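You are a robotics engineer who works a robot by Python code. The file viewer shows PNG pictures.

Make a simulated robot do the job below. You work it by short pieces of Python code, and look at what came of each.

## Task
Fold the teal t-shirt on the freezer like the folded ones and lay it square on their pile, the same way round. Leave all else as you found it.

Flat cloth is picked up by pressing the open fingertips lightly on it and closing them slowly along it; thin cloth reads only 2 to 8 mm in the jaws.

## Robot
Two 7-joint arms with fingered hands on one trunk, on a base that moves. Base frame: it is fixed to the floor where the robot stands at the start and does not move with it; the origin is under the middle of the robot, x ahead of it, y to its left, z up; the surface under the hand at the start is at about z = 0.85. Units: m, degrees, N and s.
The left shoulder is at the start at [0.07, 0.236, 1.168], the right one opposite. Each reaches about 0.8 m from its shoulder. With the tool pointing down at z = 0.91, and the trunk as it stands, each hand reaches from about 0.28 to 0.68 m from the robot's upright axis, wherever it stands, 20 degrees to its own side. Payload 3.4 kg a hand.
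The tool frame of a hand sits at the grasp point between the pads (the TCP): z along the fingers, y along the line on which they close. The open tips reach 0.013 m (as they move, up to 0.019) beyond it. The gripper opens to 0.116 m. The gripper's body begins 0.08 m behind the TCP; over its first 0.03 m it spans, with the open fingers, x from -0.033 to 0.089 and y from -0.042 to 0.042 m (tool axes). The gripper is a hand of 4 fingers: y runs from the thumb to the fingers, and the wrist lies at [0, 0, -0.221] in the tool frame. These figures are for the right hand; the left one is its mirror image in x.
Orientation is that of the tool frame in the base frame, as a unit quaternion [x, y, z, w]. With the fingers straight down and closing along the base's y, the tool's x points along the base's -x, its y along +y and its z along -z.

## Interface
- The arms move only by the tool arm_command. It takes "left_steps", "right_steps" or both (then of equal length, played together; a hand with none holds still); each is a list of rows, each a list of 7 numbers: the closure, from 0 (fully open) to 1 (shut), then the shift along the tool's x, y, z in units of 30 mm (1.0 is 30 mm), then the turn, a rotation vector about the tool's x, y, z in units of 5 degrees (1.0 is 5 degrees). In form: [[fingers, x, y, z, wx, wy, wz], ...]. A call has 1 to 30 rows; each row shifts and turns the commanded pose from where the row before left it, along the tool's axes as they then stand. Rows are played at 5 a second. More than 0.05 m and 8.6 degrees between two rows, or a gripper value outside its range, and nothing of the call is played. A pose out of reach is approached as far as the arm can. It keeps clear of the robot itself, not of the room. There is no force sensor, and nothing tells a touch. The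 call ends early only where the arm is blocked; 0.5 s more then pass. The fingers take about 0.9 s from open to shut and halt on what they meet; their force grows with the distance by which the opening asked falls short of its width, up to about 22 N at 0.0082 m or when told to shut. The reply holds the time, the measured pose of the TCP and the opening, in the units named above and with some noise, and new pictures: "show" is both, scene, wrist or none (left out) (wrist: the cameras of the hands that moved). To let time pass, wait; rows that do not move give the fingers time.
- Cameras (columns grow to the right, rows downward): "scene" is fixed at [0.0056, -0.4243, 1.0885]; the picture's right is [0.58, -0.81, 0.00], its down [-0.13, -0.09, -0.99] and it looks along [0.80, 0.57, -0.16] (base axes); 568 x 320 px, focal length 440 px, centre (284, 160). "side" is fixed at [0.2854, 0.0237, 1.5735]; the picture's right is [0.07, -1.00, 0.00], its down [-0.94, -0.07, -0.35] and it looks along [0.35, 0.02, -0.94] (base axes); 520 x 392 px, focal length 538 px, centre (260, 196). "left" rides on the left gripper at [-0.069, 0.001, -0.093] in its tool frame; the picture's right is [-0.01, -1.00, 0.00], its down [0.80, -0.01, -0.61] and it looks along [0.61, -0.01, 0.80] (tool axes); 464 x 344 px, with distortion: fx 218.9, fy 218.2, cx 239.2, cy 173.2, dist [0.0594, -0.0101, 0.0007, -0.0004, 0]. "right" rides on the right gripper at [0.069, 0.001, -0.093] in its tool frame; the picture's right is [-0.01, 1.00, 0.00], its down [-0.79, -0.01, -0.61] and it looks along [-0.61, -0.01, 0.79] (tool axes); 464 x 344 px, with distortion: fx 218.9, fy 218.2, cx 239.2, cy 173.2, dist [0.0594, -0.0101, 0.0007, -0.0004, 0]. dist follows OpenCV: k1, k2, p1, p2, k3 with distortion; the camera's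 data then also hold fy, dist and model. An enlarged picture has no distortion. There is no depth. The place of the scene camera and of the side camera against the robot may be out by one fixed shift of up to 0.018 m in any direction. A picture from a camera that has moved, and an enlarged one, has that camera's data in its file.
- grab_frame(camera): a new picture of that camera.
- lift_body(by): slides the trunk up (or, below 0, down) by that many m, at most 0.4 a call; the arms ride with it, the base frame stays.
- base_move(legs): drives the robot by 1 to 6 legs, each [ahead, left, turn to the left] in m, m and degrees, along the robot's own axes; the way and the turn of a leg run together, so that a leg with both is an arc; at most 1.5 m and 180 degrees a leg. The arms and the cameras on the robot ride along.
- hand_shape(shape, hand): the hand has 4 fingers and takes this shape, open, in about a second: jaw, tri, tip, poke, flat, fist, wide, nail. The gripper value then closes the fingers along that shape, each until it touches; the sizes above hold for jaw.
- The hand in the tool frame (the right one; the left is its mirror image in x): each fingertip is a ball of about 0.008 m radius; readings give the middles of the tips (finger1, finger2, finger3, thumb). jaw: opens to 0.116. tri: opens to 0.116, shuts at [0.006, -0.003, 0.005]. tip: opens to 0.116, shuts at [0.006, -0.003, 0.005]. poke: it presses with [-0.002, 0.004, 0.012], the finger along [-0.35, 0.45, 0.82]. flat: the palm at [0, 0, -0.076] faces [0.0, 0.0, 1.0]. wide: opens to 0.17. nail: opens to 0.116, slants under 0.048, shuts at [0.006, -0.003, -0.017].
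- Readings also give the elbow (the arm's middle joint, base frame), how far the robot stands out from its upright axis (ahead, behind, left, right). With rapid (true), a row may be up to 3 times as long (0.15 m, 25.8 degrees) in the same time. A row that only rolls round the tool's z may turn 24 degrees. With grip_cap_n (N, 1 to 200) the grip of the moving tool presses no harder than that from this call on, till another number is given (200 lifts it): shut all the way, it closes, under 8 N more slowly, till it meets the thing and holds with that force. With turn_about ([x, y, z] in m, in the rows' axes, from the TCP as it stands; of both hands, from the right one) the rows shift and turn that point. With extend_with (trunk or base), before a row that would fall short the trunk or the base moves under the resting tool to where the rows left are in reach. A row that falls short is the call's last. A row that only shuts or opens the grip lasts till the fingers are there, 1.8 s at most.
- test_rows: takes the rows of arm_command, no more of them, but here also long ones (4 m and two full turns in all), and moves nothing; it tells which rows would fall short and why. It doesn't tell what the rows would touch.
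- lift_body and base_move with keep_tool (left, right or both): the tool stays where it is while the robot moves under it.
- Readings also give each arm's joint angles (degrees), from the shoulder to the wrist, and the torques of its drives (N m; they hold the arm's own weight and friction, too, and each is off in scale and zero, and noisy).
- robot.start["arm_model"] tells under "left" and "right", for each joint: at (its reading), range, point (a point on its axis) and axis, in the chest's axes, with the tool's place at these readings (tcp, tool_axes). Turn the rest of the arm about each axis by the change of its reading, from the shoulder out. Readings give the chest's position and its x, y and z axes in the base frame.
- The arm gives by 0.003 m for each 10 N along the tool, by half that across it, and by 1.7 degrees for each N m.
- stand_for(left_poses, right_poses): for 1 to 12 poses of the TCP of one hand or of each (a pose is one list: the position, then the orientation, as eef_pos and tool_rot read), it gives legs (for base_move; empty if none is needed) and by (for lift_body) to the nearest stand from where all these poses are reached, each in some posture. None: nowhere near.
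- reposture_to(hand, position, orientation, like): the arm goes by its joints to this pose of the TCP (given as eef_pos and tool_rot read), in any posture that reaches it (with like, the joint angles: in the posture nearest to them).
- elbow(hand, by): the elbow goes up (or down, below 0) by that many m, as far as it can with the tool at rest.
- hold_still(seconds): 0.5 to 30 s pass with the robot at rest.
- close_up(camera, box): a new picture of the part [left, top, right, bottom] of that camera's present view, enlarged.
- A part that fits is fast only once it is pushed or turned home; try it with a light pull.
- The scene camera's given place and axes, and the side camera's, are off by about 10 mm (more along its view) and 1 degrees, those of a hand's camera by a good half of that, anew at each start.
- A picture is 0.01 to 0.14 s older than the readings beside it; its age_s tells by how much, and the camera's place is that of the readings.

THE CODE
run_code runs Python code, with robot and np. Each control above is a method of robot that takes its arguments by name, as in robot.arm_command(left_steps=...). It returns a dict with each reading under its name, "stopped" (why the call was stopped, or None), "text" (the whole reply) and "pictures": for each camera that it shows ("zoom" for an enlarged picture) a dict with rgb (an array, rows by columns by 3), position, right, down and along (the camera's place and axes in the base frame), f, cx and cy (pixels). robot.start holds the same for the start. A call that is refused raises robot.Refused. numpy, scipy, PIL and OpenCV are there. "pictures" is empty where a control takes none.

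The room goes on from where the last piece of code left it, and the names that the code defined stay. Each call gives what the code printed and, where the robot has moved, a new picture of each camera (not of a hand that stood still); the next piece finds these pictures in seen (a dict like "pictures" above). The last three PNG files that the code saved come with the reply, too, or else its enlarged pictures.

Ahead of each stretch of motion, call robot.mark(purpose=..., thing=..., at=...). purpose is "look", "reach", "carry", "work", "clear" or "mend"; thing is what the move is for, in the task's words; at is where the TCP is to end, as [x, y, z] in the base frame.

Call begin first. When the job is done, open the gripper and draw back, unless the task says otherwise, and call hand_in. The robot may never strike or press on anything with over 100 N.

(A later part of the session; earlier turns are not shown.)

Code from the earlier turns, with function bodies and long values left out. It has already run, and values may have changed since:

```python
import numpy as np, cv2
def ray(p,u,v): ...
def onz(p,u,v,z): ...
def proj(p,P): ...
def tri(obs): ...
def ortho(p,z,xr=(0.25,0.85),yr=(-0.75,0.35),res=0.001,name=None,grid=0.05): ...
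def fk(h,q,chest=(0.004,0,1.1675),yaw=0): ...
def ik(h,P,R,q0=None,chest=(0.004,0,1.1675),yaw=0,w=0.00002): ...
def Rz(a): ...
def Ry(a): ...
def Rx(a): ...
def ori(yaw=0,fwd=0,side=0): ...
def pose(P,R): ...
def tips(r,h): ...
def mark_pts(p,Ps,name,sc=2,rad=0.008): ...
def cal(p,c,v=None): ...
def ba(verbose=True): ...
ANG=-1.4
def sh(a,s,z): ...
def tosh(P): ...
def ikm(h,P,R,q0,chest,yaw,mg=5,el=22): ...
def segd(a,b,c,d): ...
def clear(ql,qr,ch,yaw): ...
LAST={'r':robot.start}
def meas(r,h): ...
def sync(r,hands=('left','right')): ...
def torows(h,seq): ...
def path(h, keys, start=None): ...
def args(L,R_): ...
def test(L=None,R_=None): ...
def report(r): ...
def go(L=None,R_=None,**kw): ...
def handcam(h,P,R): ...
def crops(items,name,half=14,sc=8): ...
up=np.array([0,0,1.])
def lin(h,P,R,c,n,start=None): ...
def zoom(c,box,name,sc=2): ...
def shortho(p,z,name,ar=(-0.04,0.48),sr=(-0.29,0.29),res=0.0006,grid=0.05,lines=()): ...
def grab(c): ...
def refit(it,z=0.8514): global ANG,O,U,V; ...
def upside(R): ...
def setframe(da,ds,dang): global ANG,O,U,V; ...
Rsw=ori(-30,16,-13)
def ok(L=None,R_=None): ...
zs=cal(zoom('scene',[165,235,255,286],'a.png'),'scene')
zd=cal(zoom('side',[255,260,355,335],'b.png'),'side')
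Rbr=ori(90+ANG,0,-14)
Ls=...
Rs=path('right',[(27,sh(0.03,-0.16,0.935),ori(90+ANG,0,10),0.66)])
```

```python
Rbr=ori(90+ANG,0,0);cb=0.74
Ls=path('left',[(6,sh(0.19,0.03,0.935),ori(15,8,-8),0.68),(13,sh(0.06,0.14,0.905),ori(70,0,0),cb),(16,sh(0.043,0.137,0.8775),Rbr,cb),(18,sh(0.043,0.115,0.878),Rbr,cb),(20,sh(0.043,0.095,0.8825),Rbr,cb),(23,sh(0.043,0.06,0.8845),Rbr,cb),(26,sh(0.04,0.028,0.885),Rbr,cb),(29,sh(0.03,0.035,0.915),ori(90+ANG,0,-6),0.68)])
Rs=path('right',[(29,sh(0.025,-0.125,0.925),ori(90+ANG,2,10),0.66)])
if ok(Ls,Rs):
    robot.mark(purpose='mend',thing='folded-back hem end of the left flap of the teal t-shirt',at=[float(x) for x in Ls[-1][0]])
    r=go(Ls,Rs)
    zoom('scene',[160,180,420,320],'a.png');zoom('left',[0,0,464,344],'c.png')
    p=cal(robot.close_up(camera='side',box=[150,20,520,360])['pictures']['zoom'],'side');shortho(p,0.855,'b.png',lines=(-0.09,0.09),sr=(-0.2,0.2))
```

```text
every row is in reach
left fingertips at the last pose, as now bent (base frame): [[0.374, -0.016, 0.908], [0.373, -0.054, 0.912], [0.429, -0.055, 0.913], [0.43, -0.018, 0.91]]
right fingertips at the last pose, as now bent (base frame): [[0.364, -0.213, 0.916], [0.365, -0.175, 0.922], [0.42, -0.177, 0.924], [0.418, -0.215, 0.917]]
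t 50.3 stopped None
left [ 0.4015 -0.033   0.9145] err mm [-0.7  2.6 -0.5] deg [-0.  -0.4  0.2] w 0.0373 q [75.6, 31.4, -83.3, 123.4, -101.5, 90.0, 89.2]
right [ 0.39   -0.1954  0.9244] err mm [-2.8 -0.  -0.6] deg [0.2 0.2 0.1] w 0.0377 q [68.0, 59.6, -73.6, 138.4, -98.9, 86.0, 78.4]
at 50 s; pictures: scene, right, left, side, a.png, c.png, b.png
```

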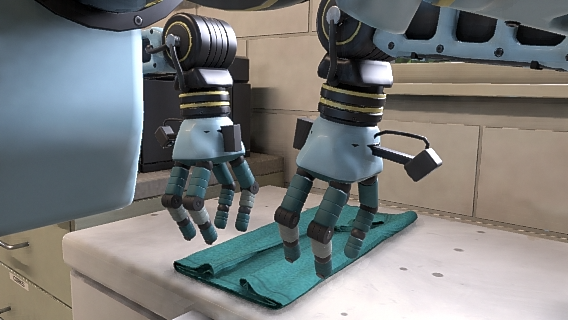

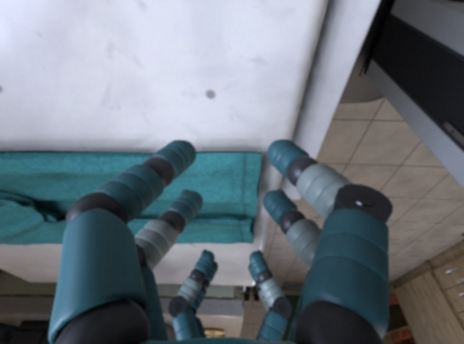

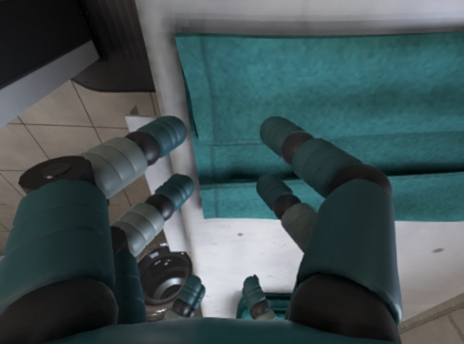

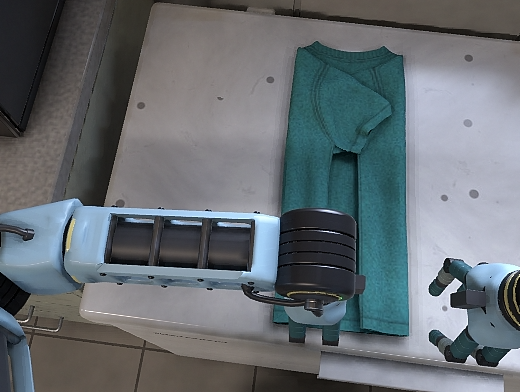

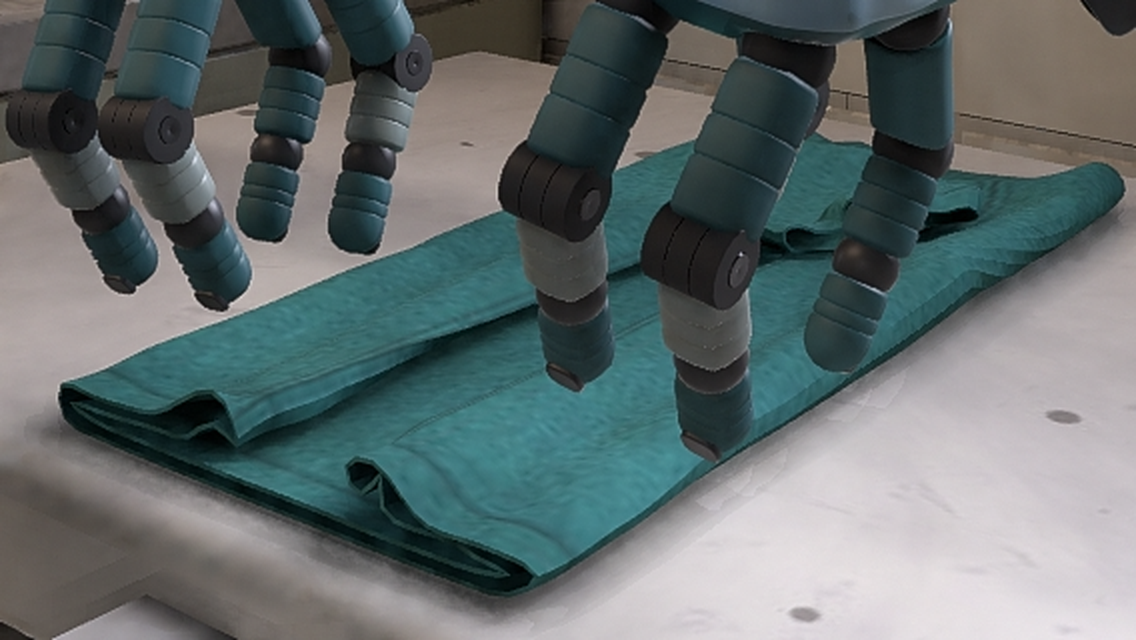

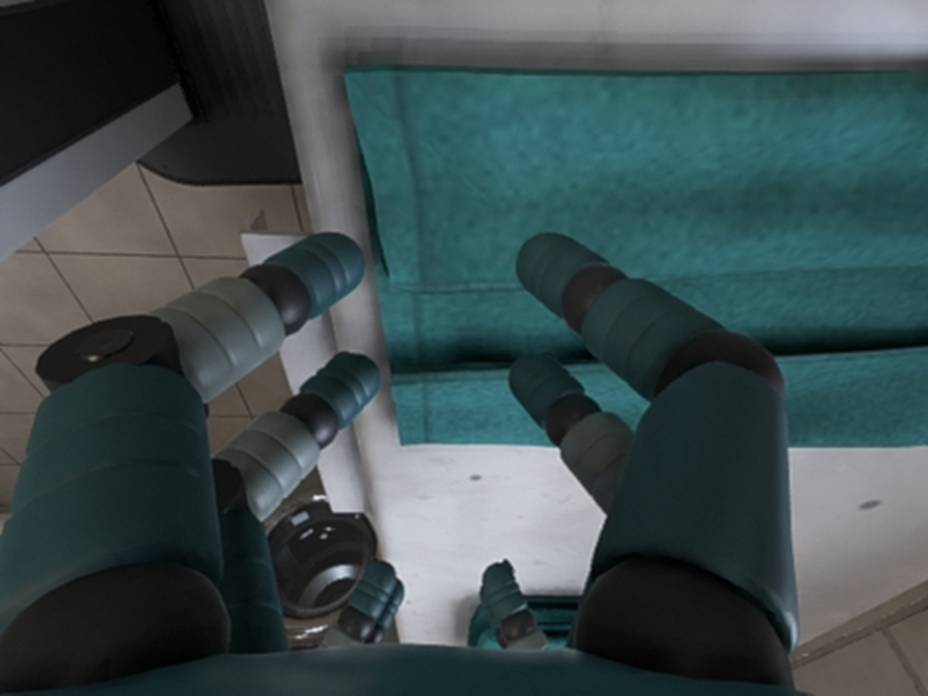

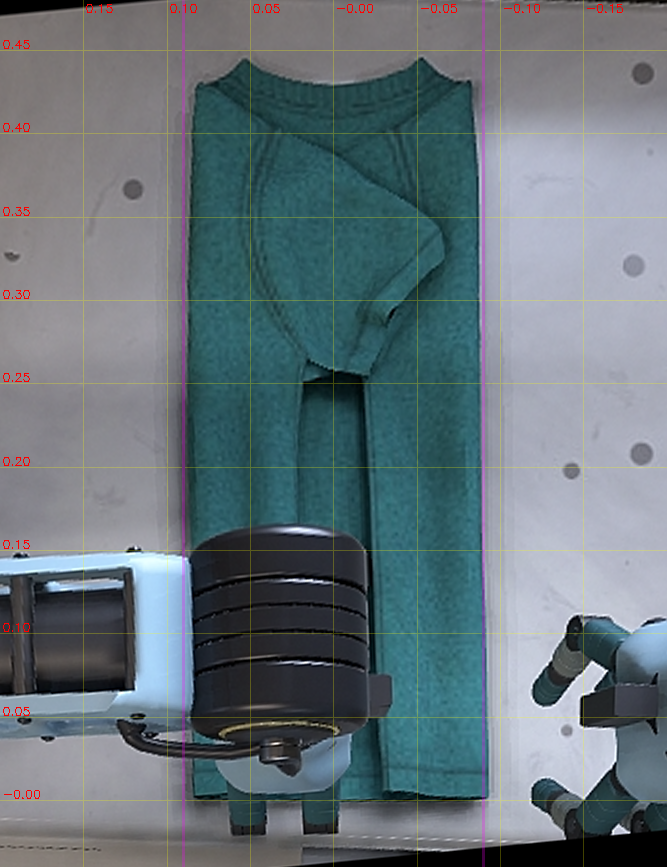

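```python
RhL=ori(90+ANG,3,-8);RhR=ori(90+ANG,3,8);ch=0.71
PhL=sh(0.017,0.050,0.866);PhR=sh(0.017,-0.057,0.866)
Ls=path('left',[(4,PhL+up*0.025,RhL,ch),(7,PhL+up*0.006,RhL,ch),(9,PhL,RhL,ch)])
Rs=path('right',[(4,PhR+up*0.03+np.array([0,-0.008,0]),RhR,ch),(7,PhR+up*0.006,RhR,ch),(9,PhR,RhR,ch)])
if ok(Ls,Rs):
    robot.mark(purpose='reach',thing='hem of the teal t-shirt',at=[float(x) for x in PhR])
    r=go(Ls,Rs)
    for h in('left','right'):print(tips(r,h).round(4))
    zoom('scene',[160,200,340,320],'a.png');zoom('right',[100,40,380,260],'b.png');zoom('left',[100,40,380,260],'c.png');
```

```text
every row is in reach
left fingertips at the last pose, as now bent (base frame): [[0.364, -0.001, 0.858], [0.362, -0.039, 0.862], [0.416, -0.04, 0.866], [0.416, -0.002, 0.86]]
right fingertips at the last pose, as now bent (base frame): [[0.358, -0.145, 0.857], [0.359, -0.107, 0.862], [0.414, -0.109, 0.865], [0.412, -0.147, 0.859]]
t 52.6 stopped None
left [ 0.3887 -0.0199  0.8666] err mm [-1.   0.3  0.6] deg [ 0.3  0.  -0.1] w 0.0341 q [70.0, 36.9, -88.6, 128.1, -112.2, 83.9, 89.4]
right [ 0.3855 -0.1264  0.8687] err mm [-1.2  0.8  2.7] deg [-0.1  0.1  0.2] w 0.0333 q [65.1, 41.5, -84.2, 131.1, -113.8, 85.9, 89.5]
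[[ 0.3645 -0.0011  0.8575]
 [ 0.3644 -0.0385  0.8633]
 [ 0.4129 -0.0398  0.8665]
 [ 0.4142 -0.0018  0.861 ]]
[[ 0.36   -0.143   0.8606]
 [ 0.3608 -0.1065  0.8648]
 [ 0.4116 -0.1072  0.8681]
 [ 0.4105 -0.146   0.8617]]
at 53 s; pictures: scene, right, left, side, a.png, b.png, c.png
```

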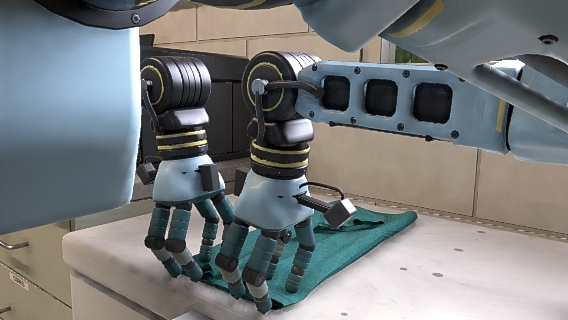

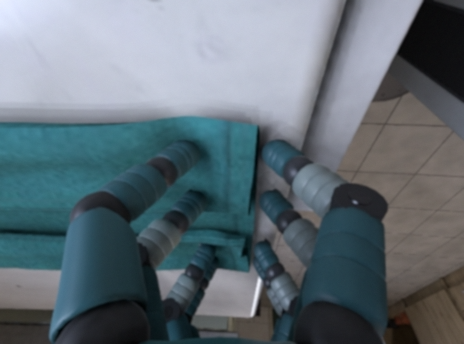

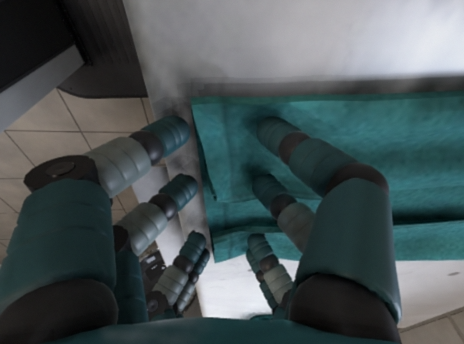

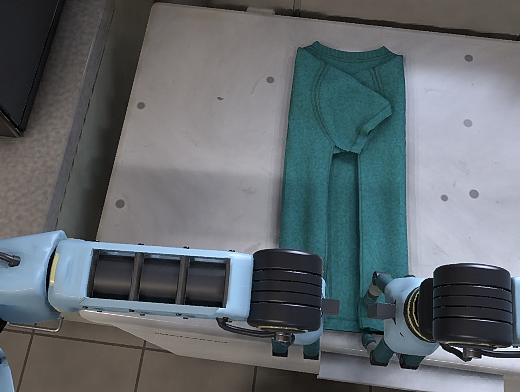

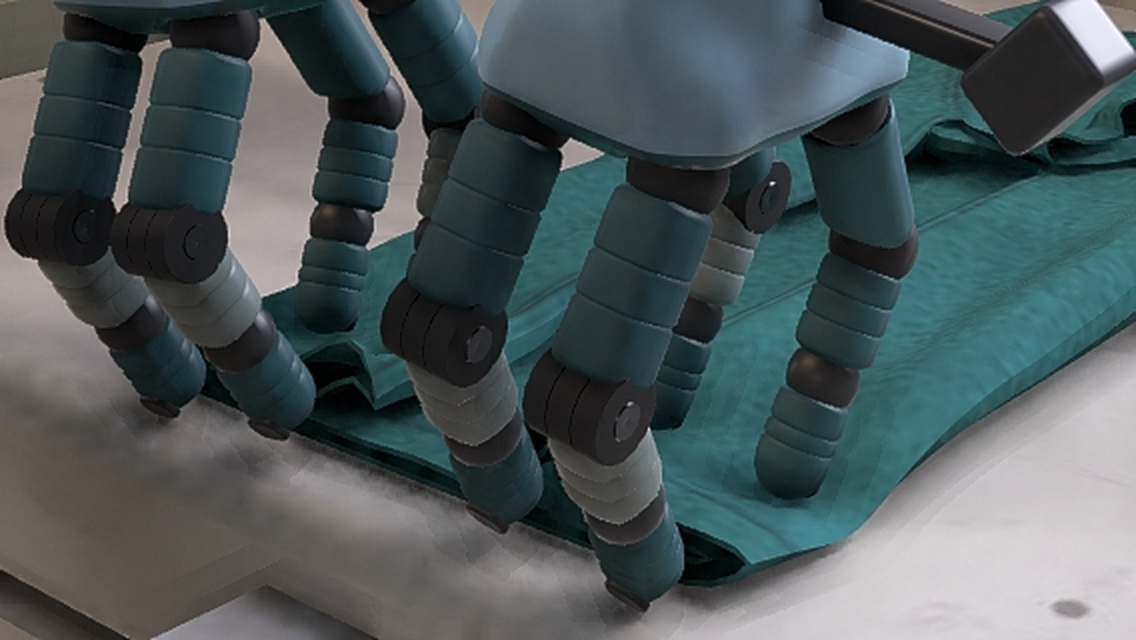

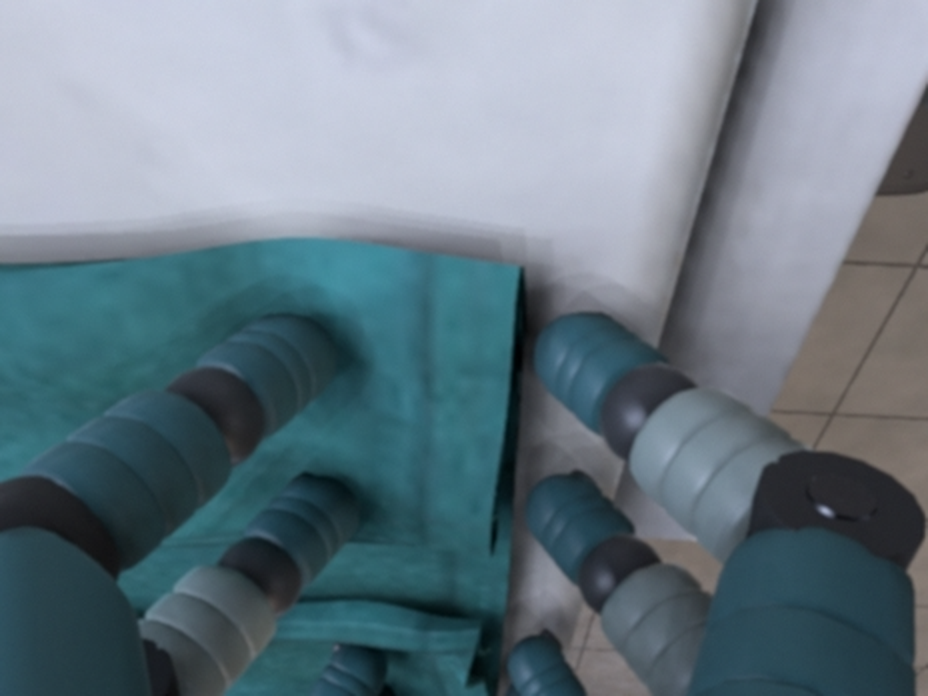

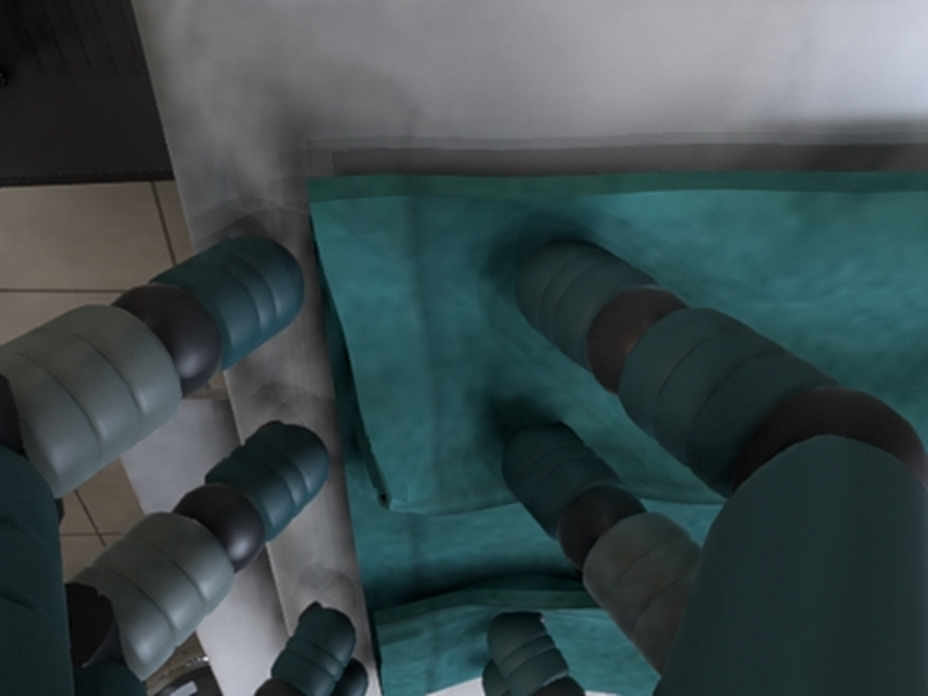

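```python
PcL=sh(0.028,0.050,0.8655);PcR=sh(0.028,-0.057,0.8655)
Rs=lin('right',PcR,RhR,0.96,7)+[(PcR,RhR,1.0)]*2
Ls=lin('left',PcL,RhL,0.96,7)+[(PcL,RhL,1.0)]*2
robot.mark(purpose='work',thing='pinch the hem of the teal t-shirt',at=[float(x) for x in PcR])
r=go(Ls,Rs)
zoom('scene',[160,200,340,320],'a.png');zoom('right',[100,40,380,260],'b.png');zoom('left',[100,40,380,260],'c.png');
```

```text
t 54.9 stopped None
left [ 0.3999 -0.0195  0.8658] err mm [-0.8  1.   0.3] deg [ 0.2 -0.3 -0.1] w 0.0133 q [70.2, 36.8, -88.2, 126.2, -111.9, 83.3, 87.6]
right [ 0.3954 -0.1271  0.8669] err mm [-2.3  0.4  1.4] deg [0.1 0.3 0.2] w 0.0129 q [65.3, 41.3, -83.7, 129.1, -113.0, 85.4, 87.7]
at 55 s; pictures: scene, right, left, side, a.png, b.png, c.png
```

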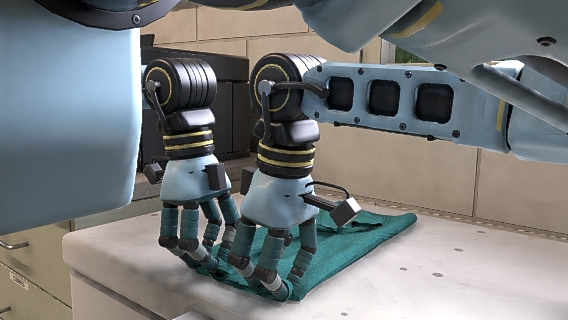

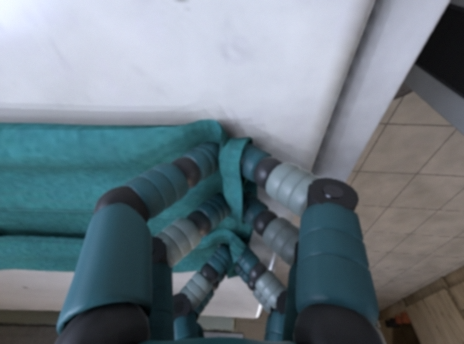

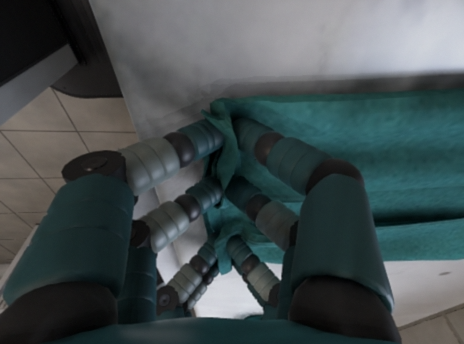

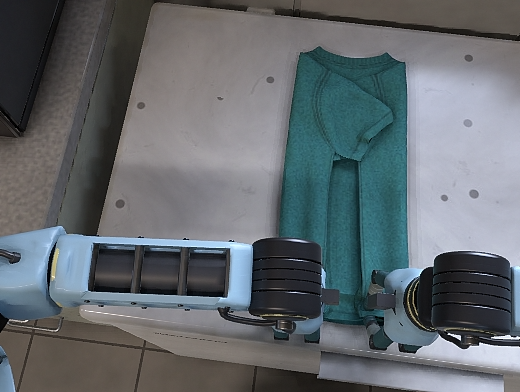

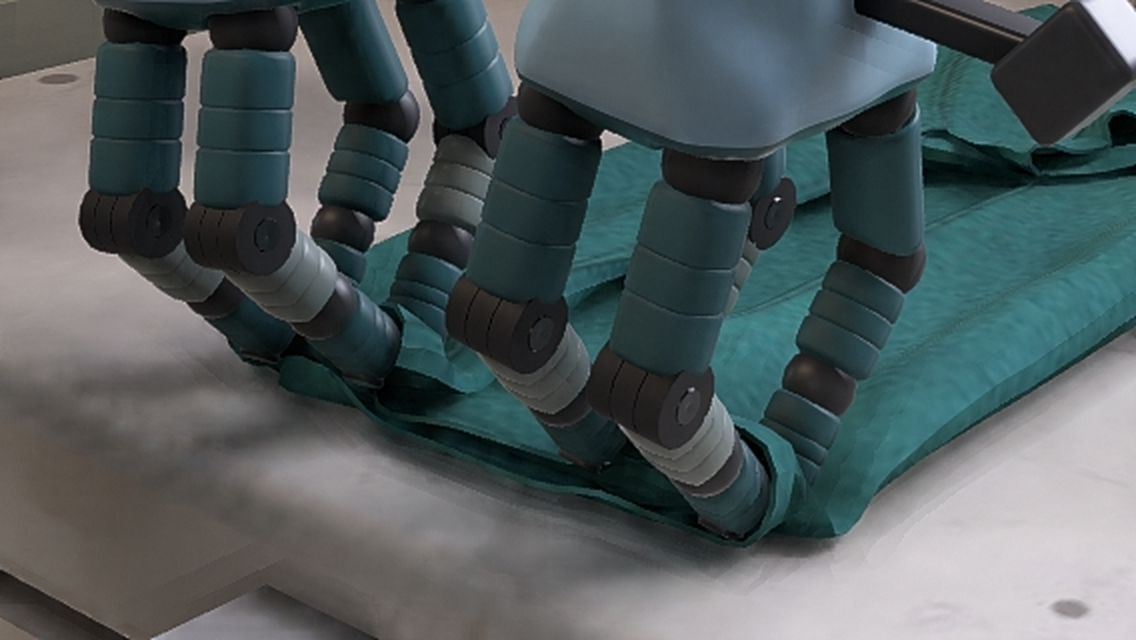

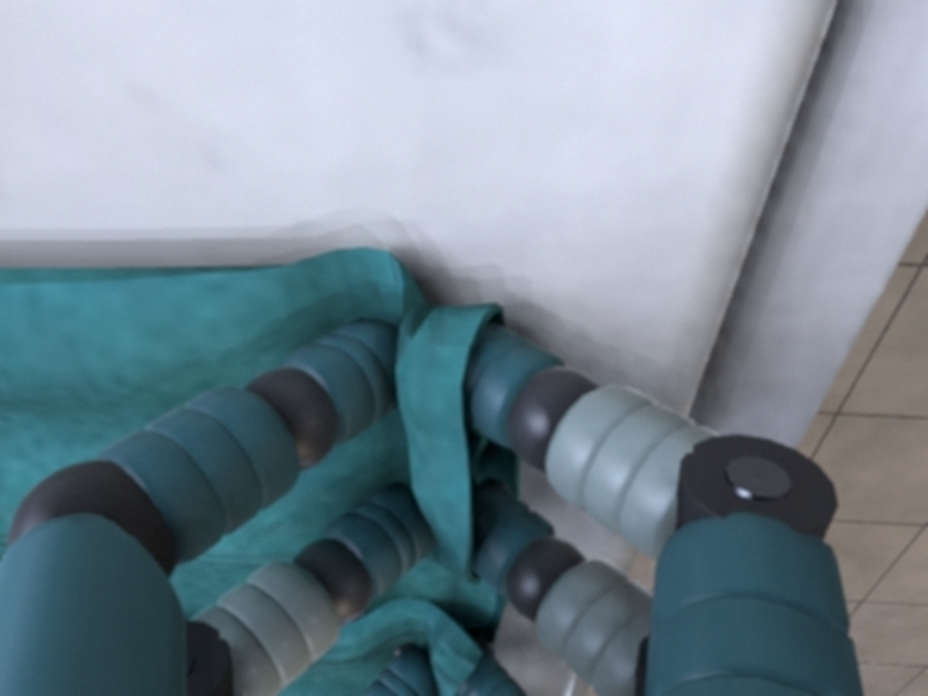

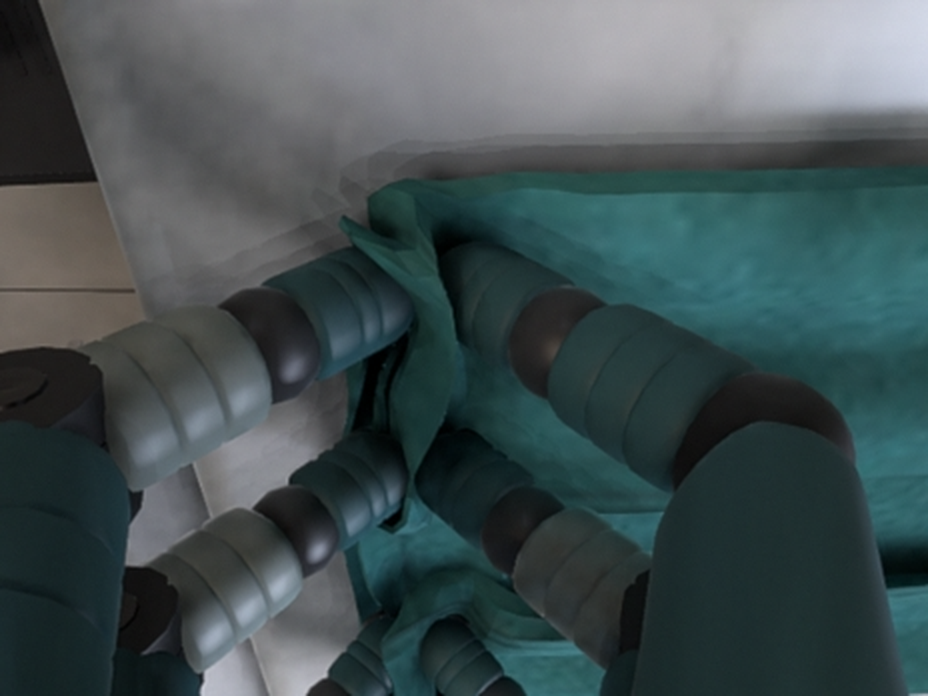

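```python
r=LAST['r'];print(r['chest position'])
for dz in (0,0.05,0.1,0.15):
    ch_=np.array(r['chest position'])+[0,0,dz];out=[]
    for h,s_,sd in(('left',0.05,-8),('right',-0.057,8)):
        q=r[h+'_joint angles'];o=[]
        for a_,z_,f_ in[(0.028,0.97,3),(0.028,1.09,3),(0.12,1.05,0),(0.22,0.96,0),(0.27,0.885,0),(0.27,0.885,-12),(0.32,0.885,0)]:
            q,e=ikm(h,sh(a_,s_,z_),ori(90+ANG,f_,sd),q,ch_,0,mg=3,el=18);o.append((round(float(e),3),int(q[3]),int(q[5])))
        print(dz,h,o)
```

```text
[0.0631, -0.0633, 1.1682]
0 left [(0.0, 127, 92), (0.0, 120, 103), (0.0, 101, 100), (0.0, 75, 90), (0.0, 51, 83), (0.007, 18, 90), (0.009, 18, 78)]
0 right [(0.0, 130, 95), (0.0, 123, 105), (0.0, 104, 103), (0.0, 79, 93), (0.0, 58, 84), (0.0, 23, 94), (0.0, 18, 82)]
0.05 left [(0.0, 127, 88), (0.0, 124, 98), (0.0, 103, 95), (0.0, 74, 86), (0.0, 46, 78), (0.012, 18, 84), (0.014, 18, 71)]
0.05 right [(0.0, 130, 90), (0.0, 127, 101), (0.0, 107, 98), (0.0, 79, 88), (0.0, 54, 79), (0.004, 18, 88), (0.006, 18, 76)]
0.1 left [(0.0, 125, 83), (0.0, 127, 94), (0.0, 104, 90), (0.0, 71, 81), (0.0, 37, 72), (0.02, 18, 77), (0.022, 18, 63)]
0.1 right [(0.0, 128, 85), (0.0, 130, 96), (0.0, 108, 93), (0.0, 76, 82), (0.0, 46, 74), (0.012, 18, 81), (0.014, 18, 69)]
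0.15 left [(0.0, 121, 78), (0.0, 127, 89), (0.0, 103, 85), (0.0, 67, 75), (0.002, 18, 66), (0.031, 18, 69), (0.034, 18, 54)]
0.15 right [(0.0, 124, 80), (0.0, 130, 92), (0.0, 107, 87), (0.0, 72, 77), (0.0, 33, 68), (0.023, 18, 73), (0.025, 18, 60)]
at 55 s; pictures: none, as the robot has not moved
```

```python
Ls=path('left',[(3,sh(0.028,0.050,0.895),RhL,1),(10,sh(0.026,0.050,1.03),RhL,1),(14,sh(0.026,0.050,1.085),RhL,1)])
Rs=path('right',[(3,sh(0.028,-0.057,0.895),RhR,1),(10,sh(0.026,-0.057,1.03),RhR,1),(14,sh(0.026,-0.057,1.085),RhR,1)])
if ok(Ls,Rs):
    robot.mark(purpose='work',thing='fold the hem of the teal t-shirt up to the shoulders',at=[float(x) for x in sh(0.27,-0.057,0.885)])
    r=go(Ls,Rs)
    zoom('scene',[130,60,450,320],'a.png');zoom('right',[0,0,464,344],'b.png');
    p=cal(robot.close_up(camera='side',box=[150,20,520,360])['pictures']['zoom'],'side');shortho(p,0.853,'c.png',lines=(-0.09,0.09),sr=(-0.2,0.2))
```

```text
every row is in reach
left fingertips at the last pose, as now bent (base frame): [[0.391, -0.002, 1.081], [0.389, -0.039, 1.085], [0.404, -0.04, 1.086], [0.409, -0.002, 1.08]]
right fingertips at the last pose, as now bent (base frame): [[0.388, -0.147, 1.081], [0.387, -0.109, 1.085], [0.403, -0.109, 1.086], [0.405, -0.146, 1.08]]
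t 58.8 stopped None
left [ 0.3982 -0.0194  1.0847] err mm [-0.5  1.1 -0.3] deg [ 0.2 -0.1 -0.1] w 0.0084 q [95.5, 32.5, -68.0, 122.5, -75.9, 100.5, 91.3]
right [ 0.3953 -0.128   1.0827] err mm [-0.4 -0.6 -2.3] deg [0.1 0.3 0.2] w 0.0082 q [93.7, 36.9, -66.1, 125.0, -75.0, 101.3, 92.7]
at 59 s; pictures: scene, right, left, side, a.png, b.png, c.png
```

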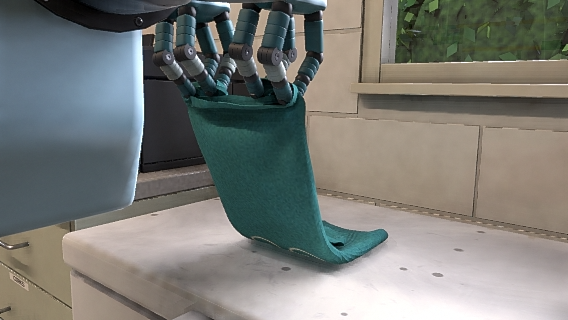

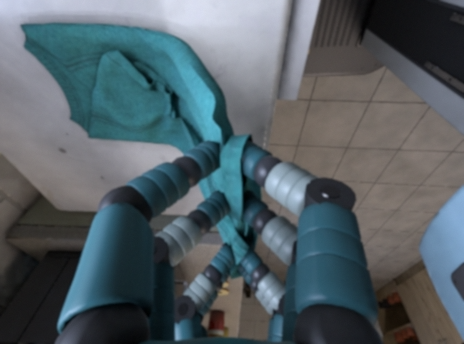

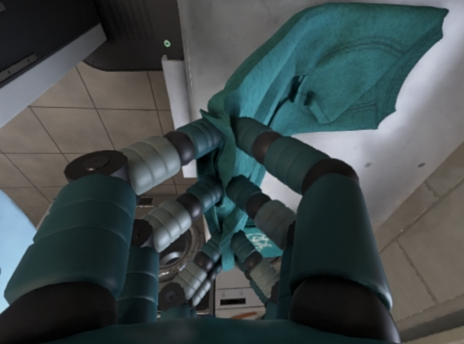

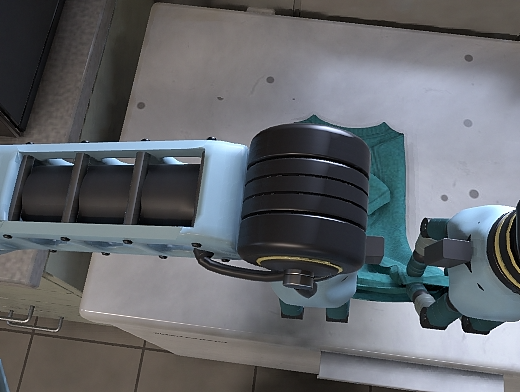

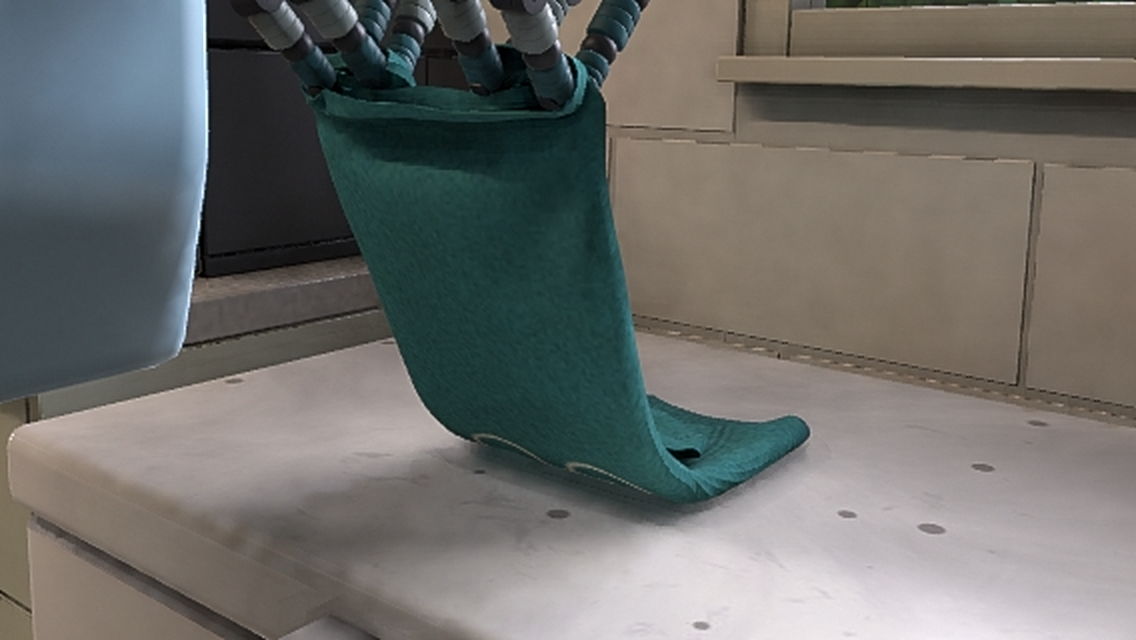

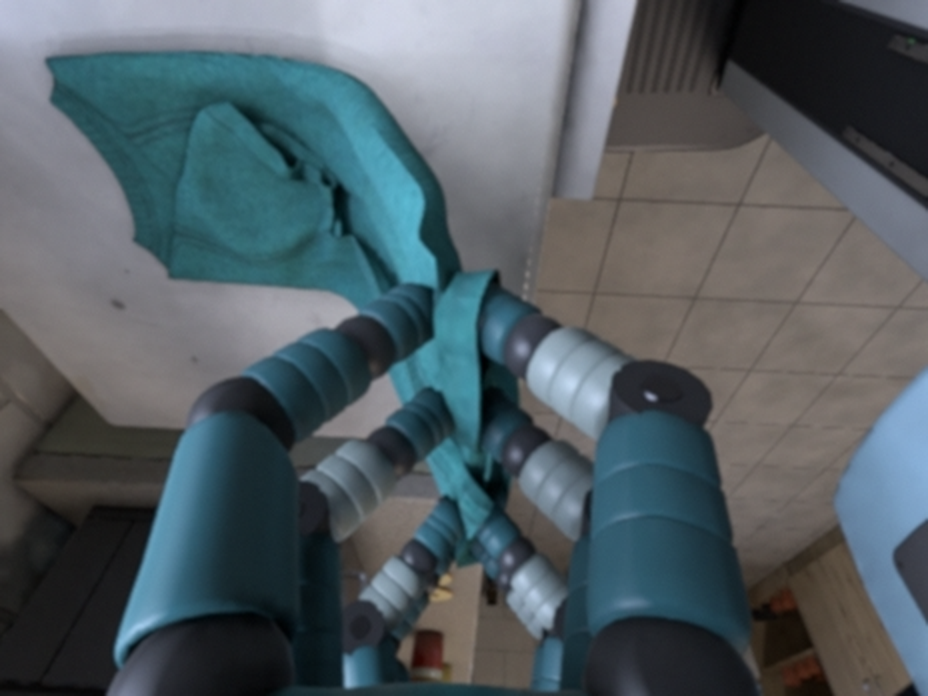

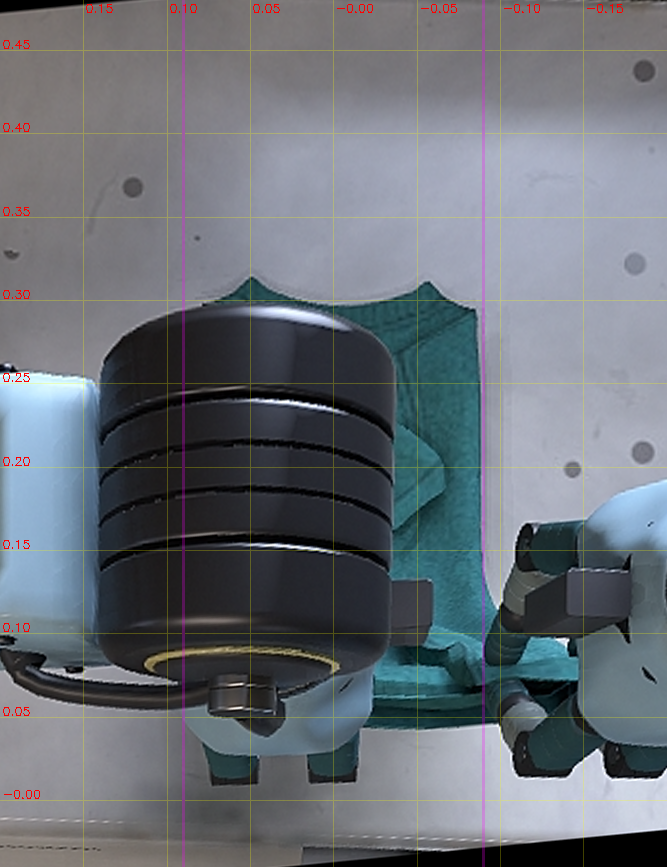

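```python
keys=[(3,0.075,1.07,3),(6,0.135,1.054,2),(9,0.195,1.02,0),(12,0.243,0.968,-2),(15,0.272,0.918,-3),(17,0.28,0.898,-3)]
Ls=path('left',[(n,sh(a_,0.050,z_),ori(90+ANG,f_,-8),1) for n,a_,z_,f_ in keys])
Rs=path('right',[(n,sh(a_,-0.057,z_),ori(90+ANG,f_,8),1) for n,a_,z_,f_ in keys])
if ok(Ls,Rs):
    r=go(Ls,Rs)
    zoom('scene',[220,180,440,304],'a.png');zoom('right',[0,0,464,344],'b.png');
    p=cal(robot.close_up(camera='side',box=[150,20,520,360])['pictures']['zoom'],'side');shortho(p,0.856,'c.png',lines=(-0.09,0.09),sr=(-0.2,0.2))
```

```text
every row is in reach
left fingertips at the last pose, as now bent (base frame): [[0.646, -0.009, 0.894], [0.644, -0.046, 0.899], [0.66, -0.047, 0.899], [0.664, -0.009, 0.892]]
right fingertips at the last pose, as now bent (base frame): [[0.64, -0.153, 0.893], [0.64, -0.115, 0.898], [0.656, -0.115, 0.897], [0.658, -0.152, 0.891]]
t 62.9 stopped None
left [ 0.6545 -0.0267  0.8986] err mm [1.9 0.8 0.6] deg [-0.2 -0.3  0. ] w 0.0075 q [81.6, 4.5, -82.0, 42.3, -93.0, 85.8, 35.1]
right [ 0.649  -0.1364  0.8984] err mm [-0.6 -1.9  0.4] deg [-0.1  0.2  0. ] w 0.0082 q [80.2, 12.5, -80.5, 51.1, -94.0, 87.3, 39.0]
at 63 s; pictures: scene, right, left, side, a.png, b.png, c.png
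```

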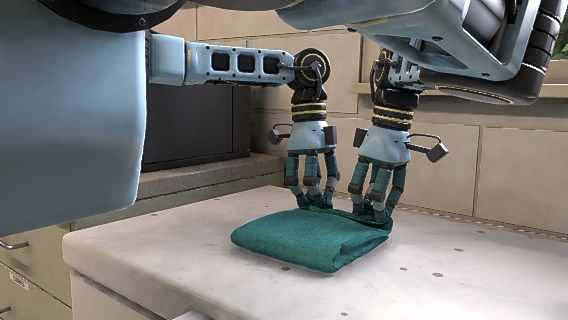

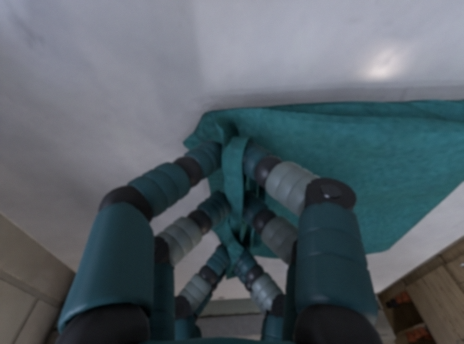

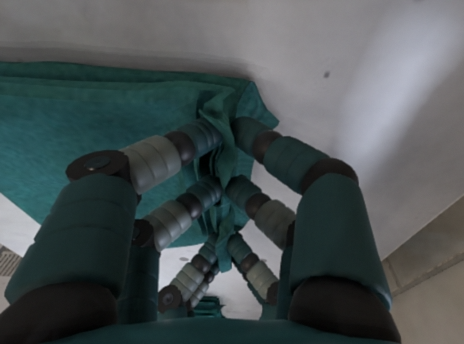

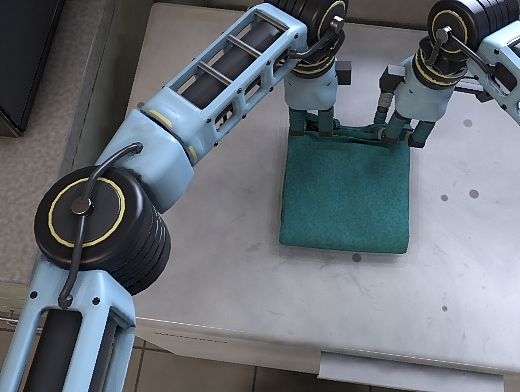

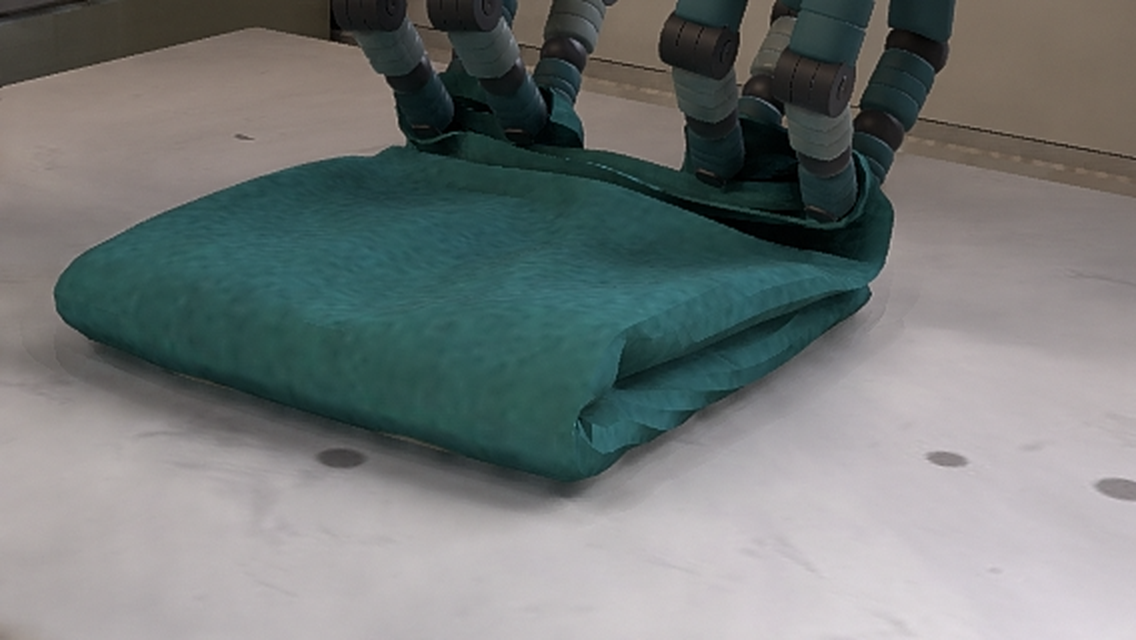

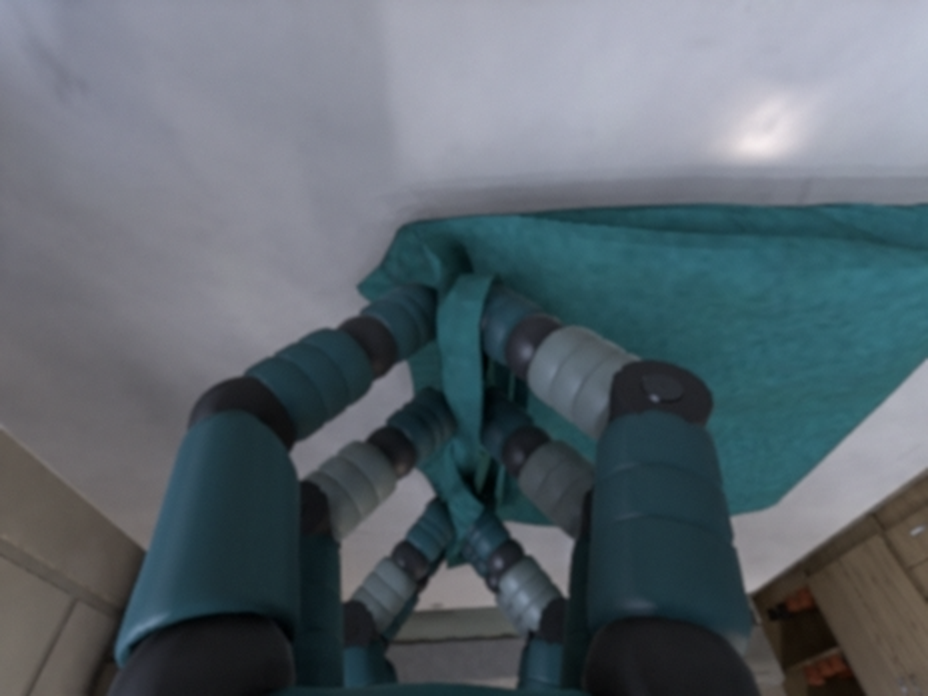

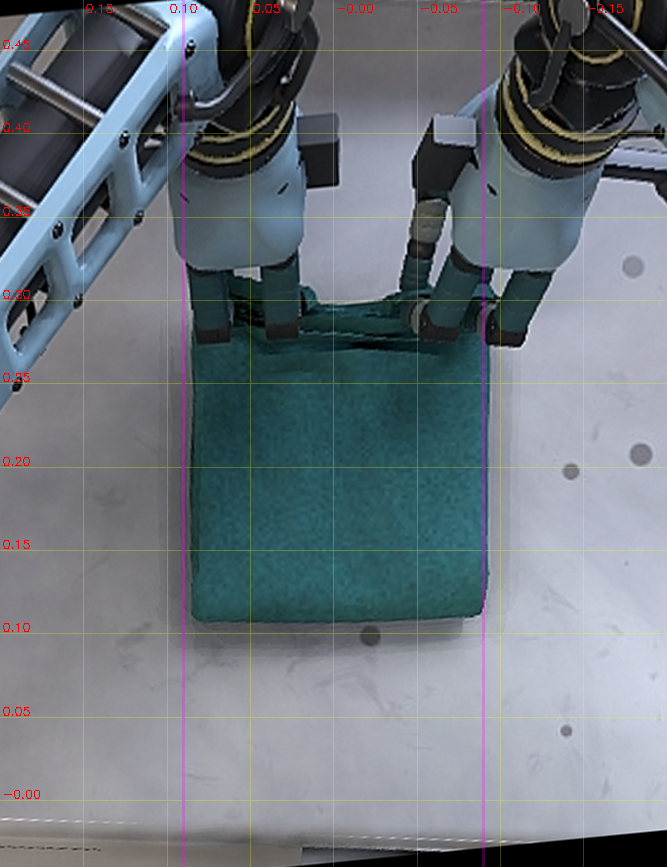

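```python
Ls=path('left',[(2,sh(0.283,0.050,0.899),ori(90+ANG,0,-8),0.86),(6,sh(0.28,0.050,0.912),ori(90+ANG,3,-8),0.62)])
Rs=path('right',[(2,sh(0.283,-0.057,0.899),ori(90+ANG,0,8),0.86),(6,sh(0.28,-0.057,0.912),ori(90+ANG,3,8),0.62)])
if ok(Ls,Rs):
    robot.mark(purpose='clear',thing='hem of the teal t-shirt',at=[float(x) for x in Rs[-1][0]])
    r=go(Ls,Rs)
    zs=cal(zoom('scene',[280,185,410,258],'a.png'),'scene');zoom('right',[100,40,380,260],'b.png');zd=cal(zoom('side',[270,70,430,190],'c.png'),'side')
```

```text
every row is in reach
left fingertips at the last pose, as now bent (base frame): [[0.645, -0.009, 0.907], [0.644, -0.046, 0.912], [0.66, -0.047, 0.913], [0.663, -0.009, 0.907]]
right fingertips at the last pose, as now bent (base frame): [[0.64, -0.153, 0.906], [0.641, -0.115, 0.911], [0.657, -0.116, 0.912], [0.658, -0.152, 0.906]]
t 64.5 stopped None
left [ 0.6544 -0.0269  0.9126] err mm [1.8 0.6 0.6] deg [ 0.2 -0.1  0.2] w 0.0443 q [82.4, 11.1, -82.9, 56.7, -96.2, 82.7, 43.8]
right [ 0.6473 -0.1348  0.9101] err mm [-2.3 -0.3 -1.9] deg [0.1 0.1 0.3] w 0.0439 q [80.7, 18.5, -80.8, 64.0, -97.1, 83.7, 46.0]
at 65 s; pictures: scene, right, left, side, a.png, b.png, c.png
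```

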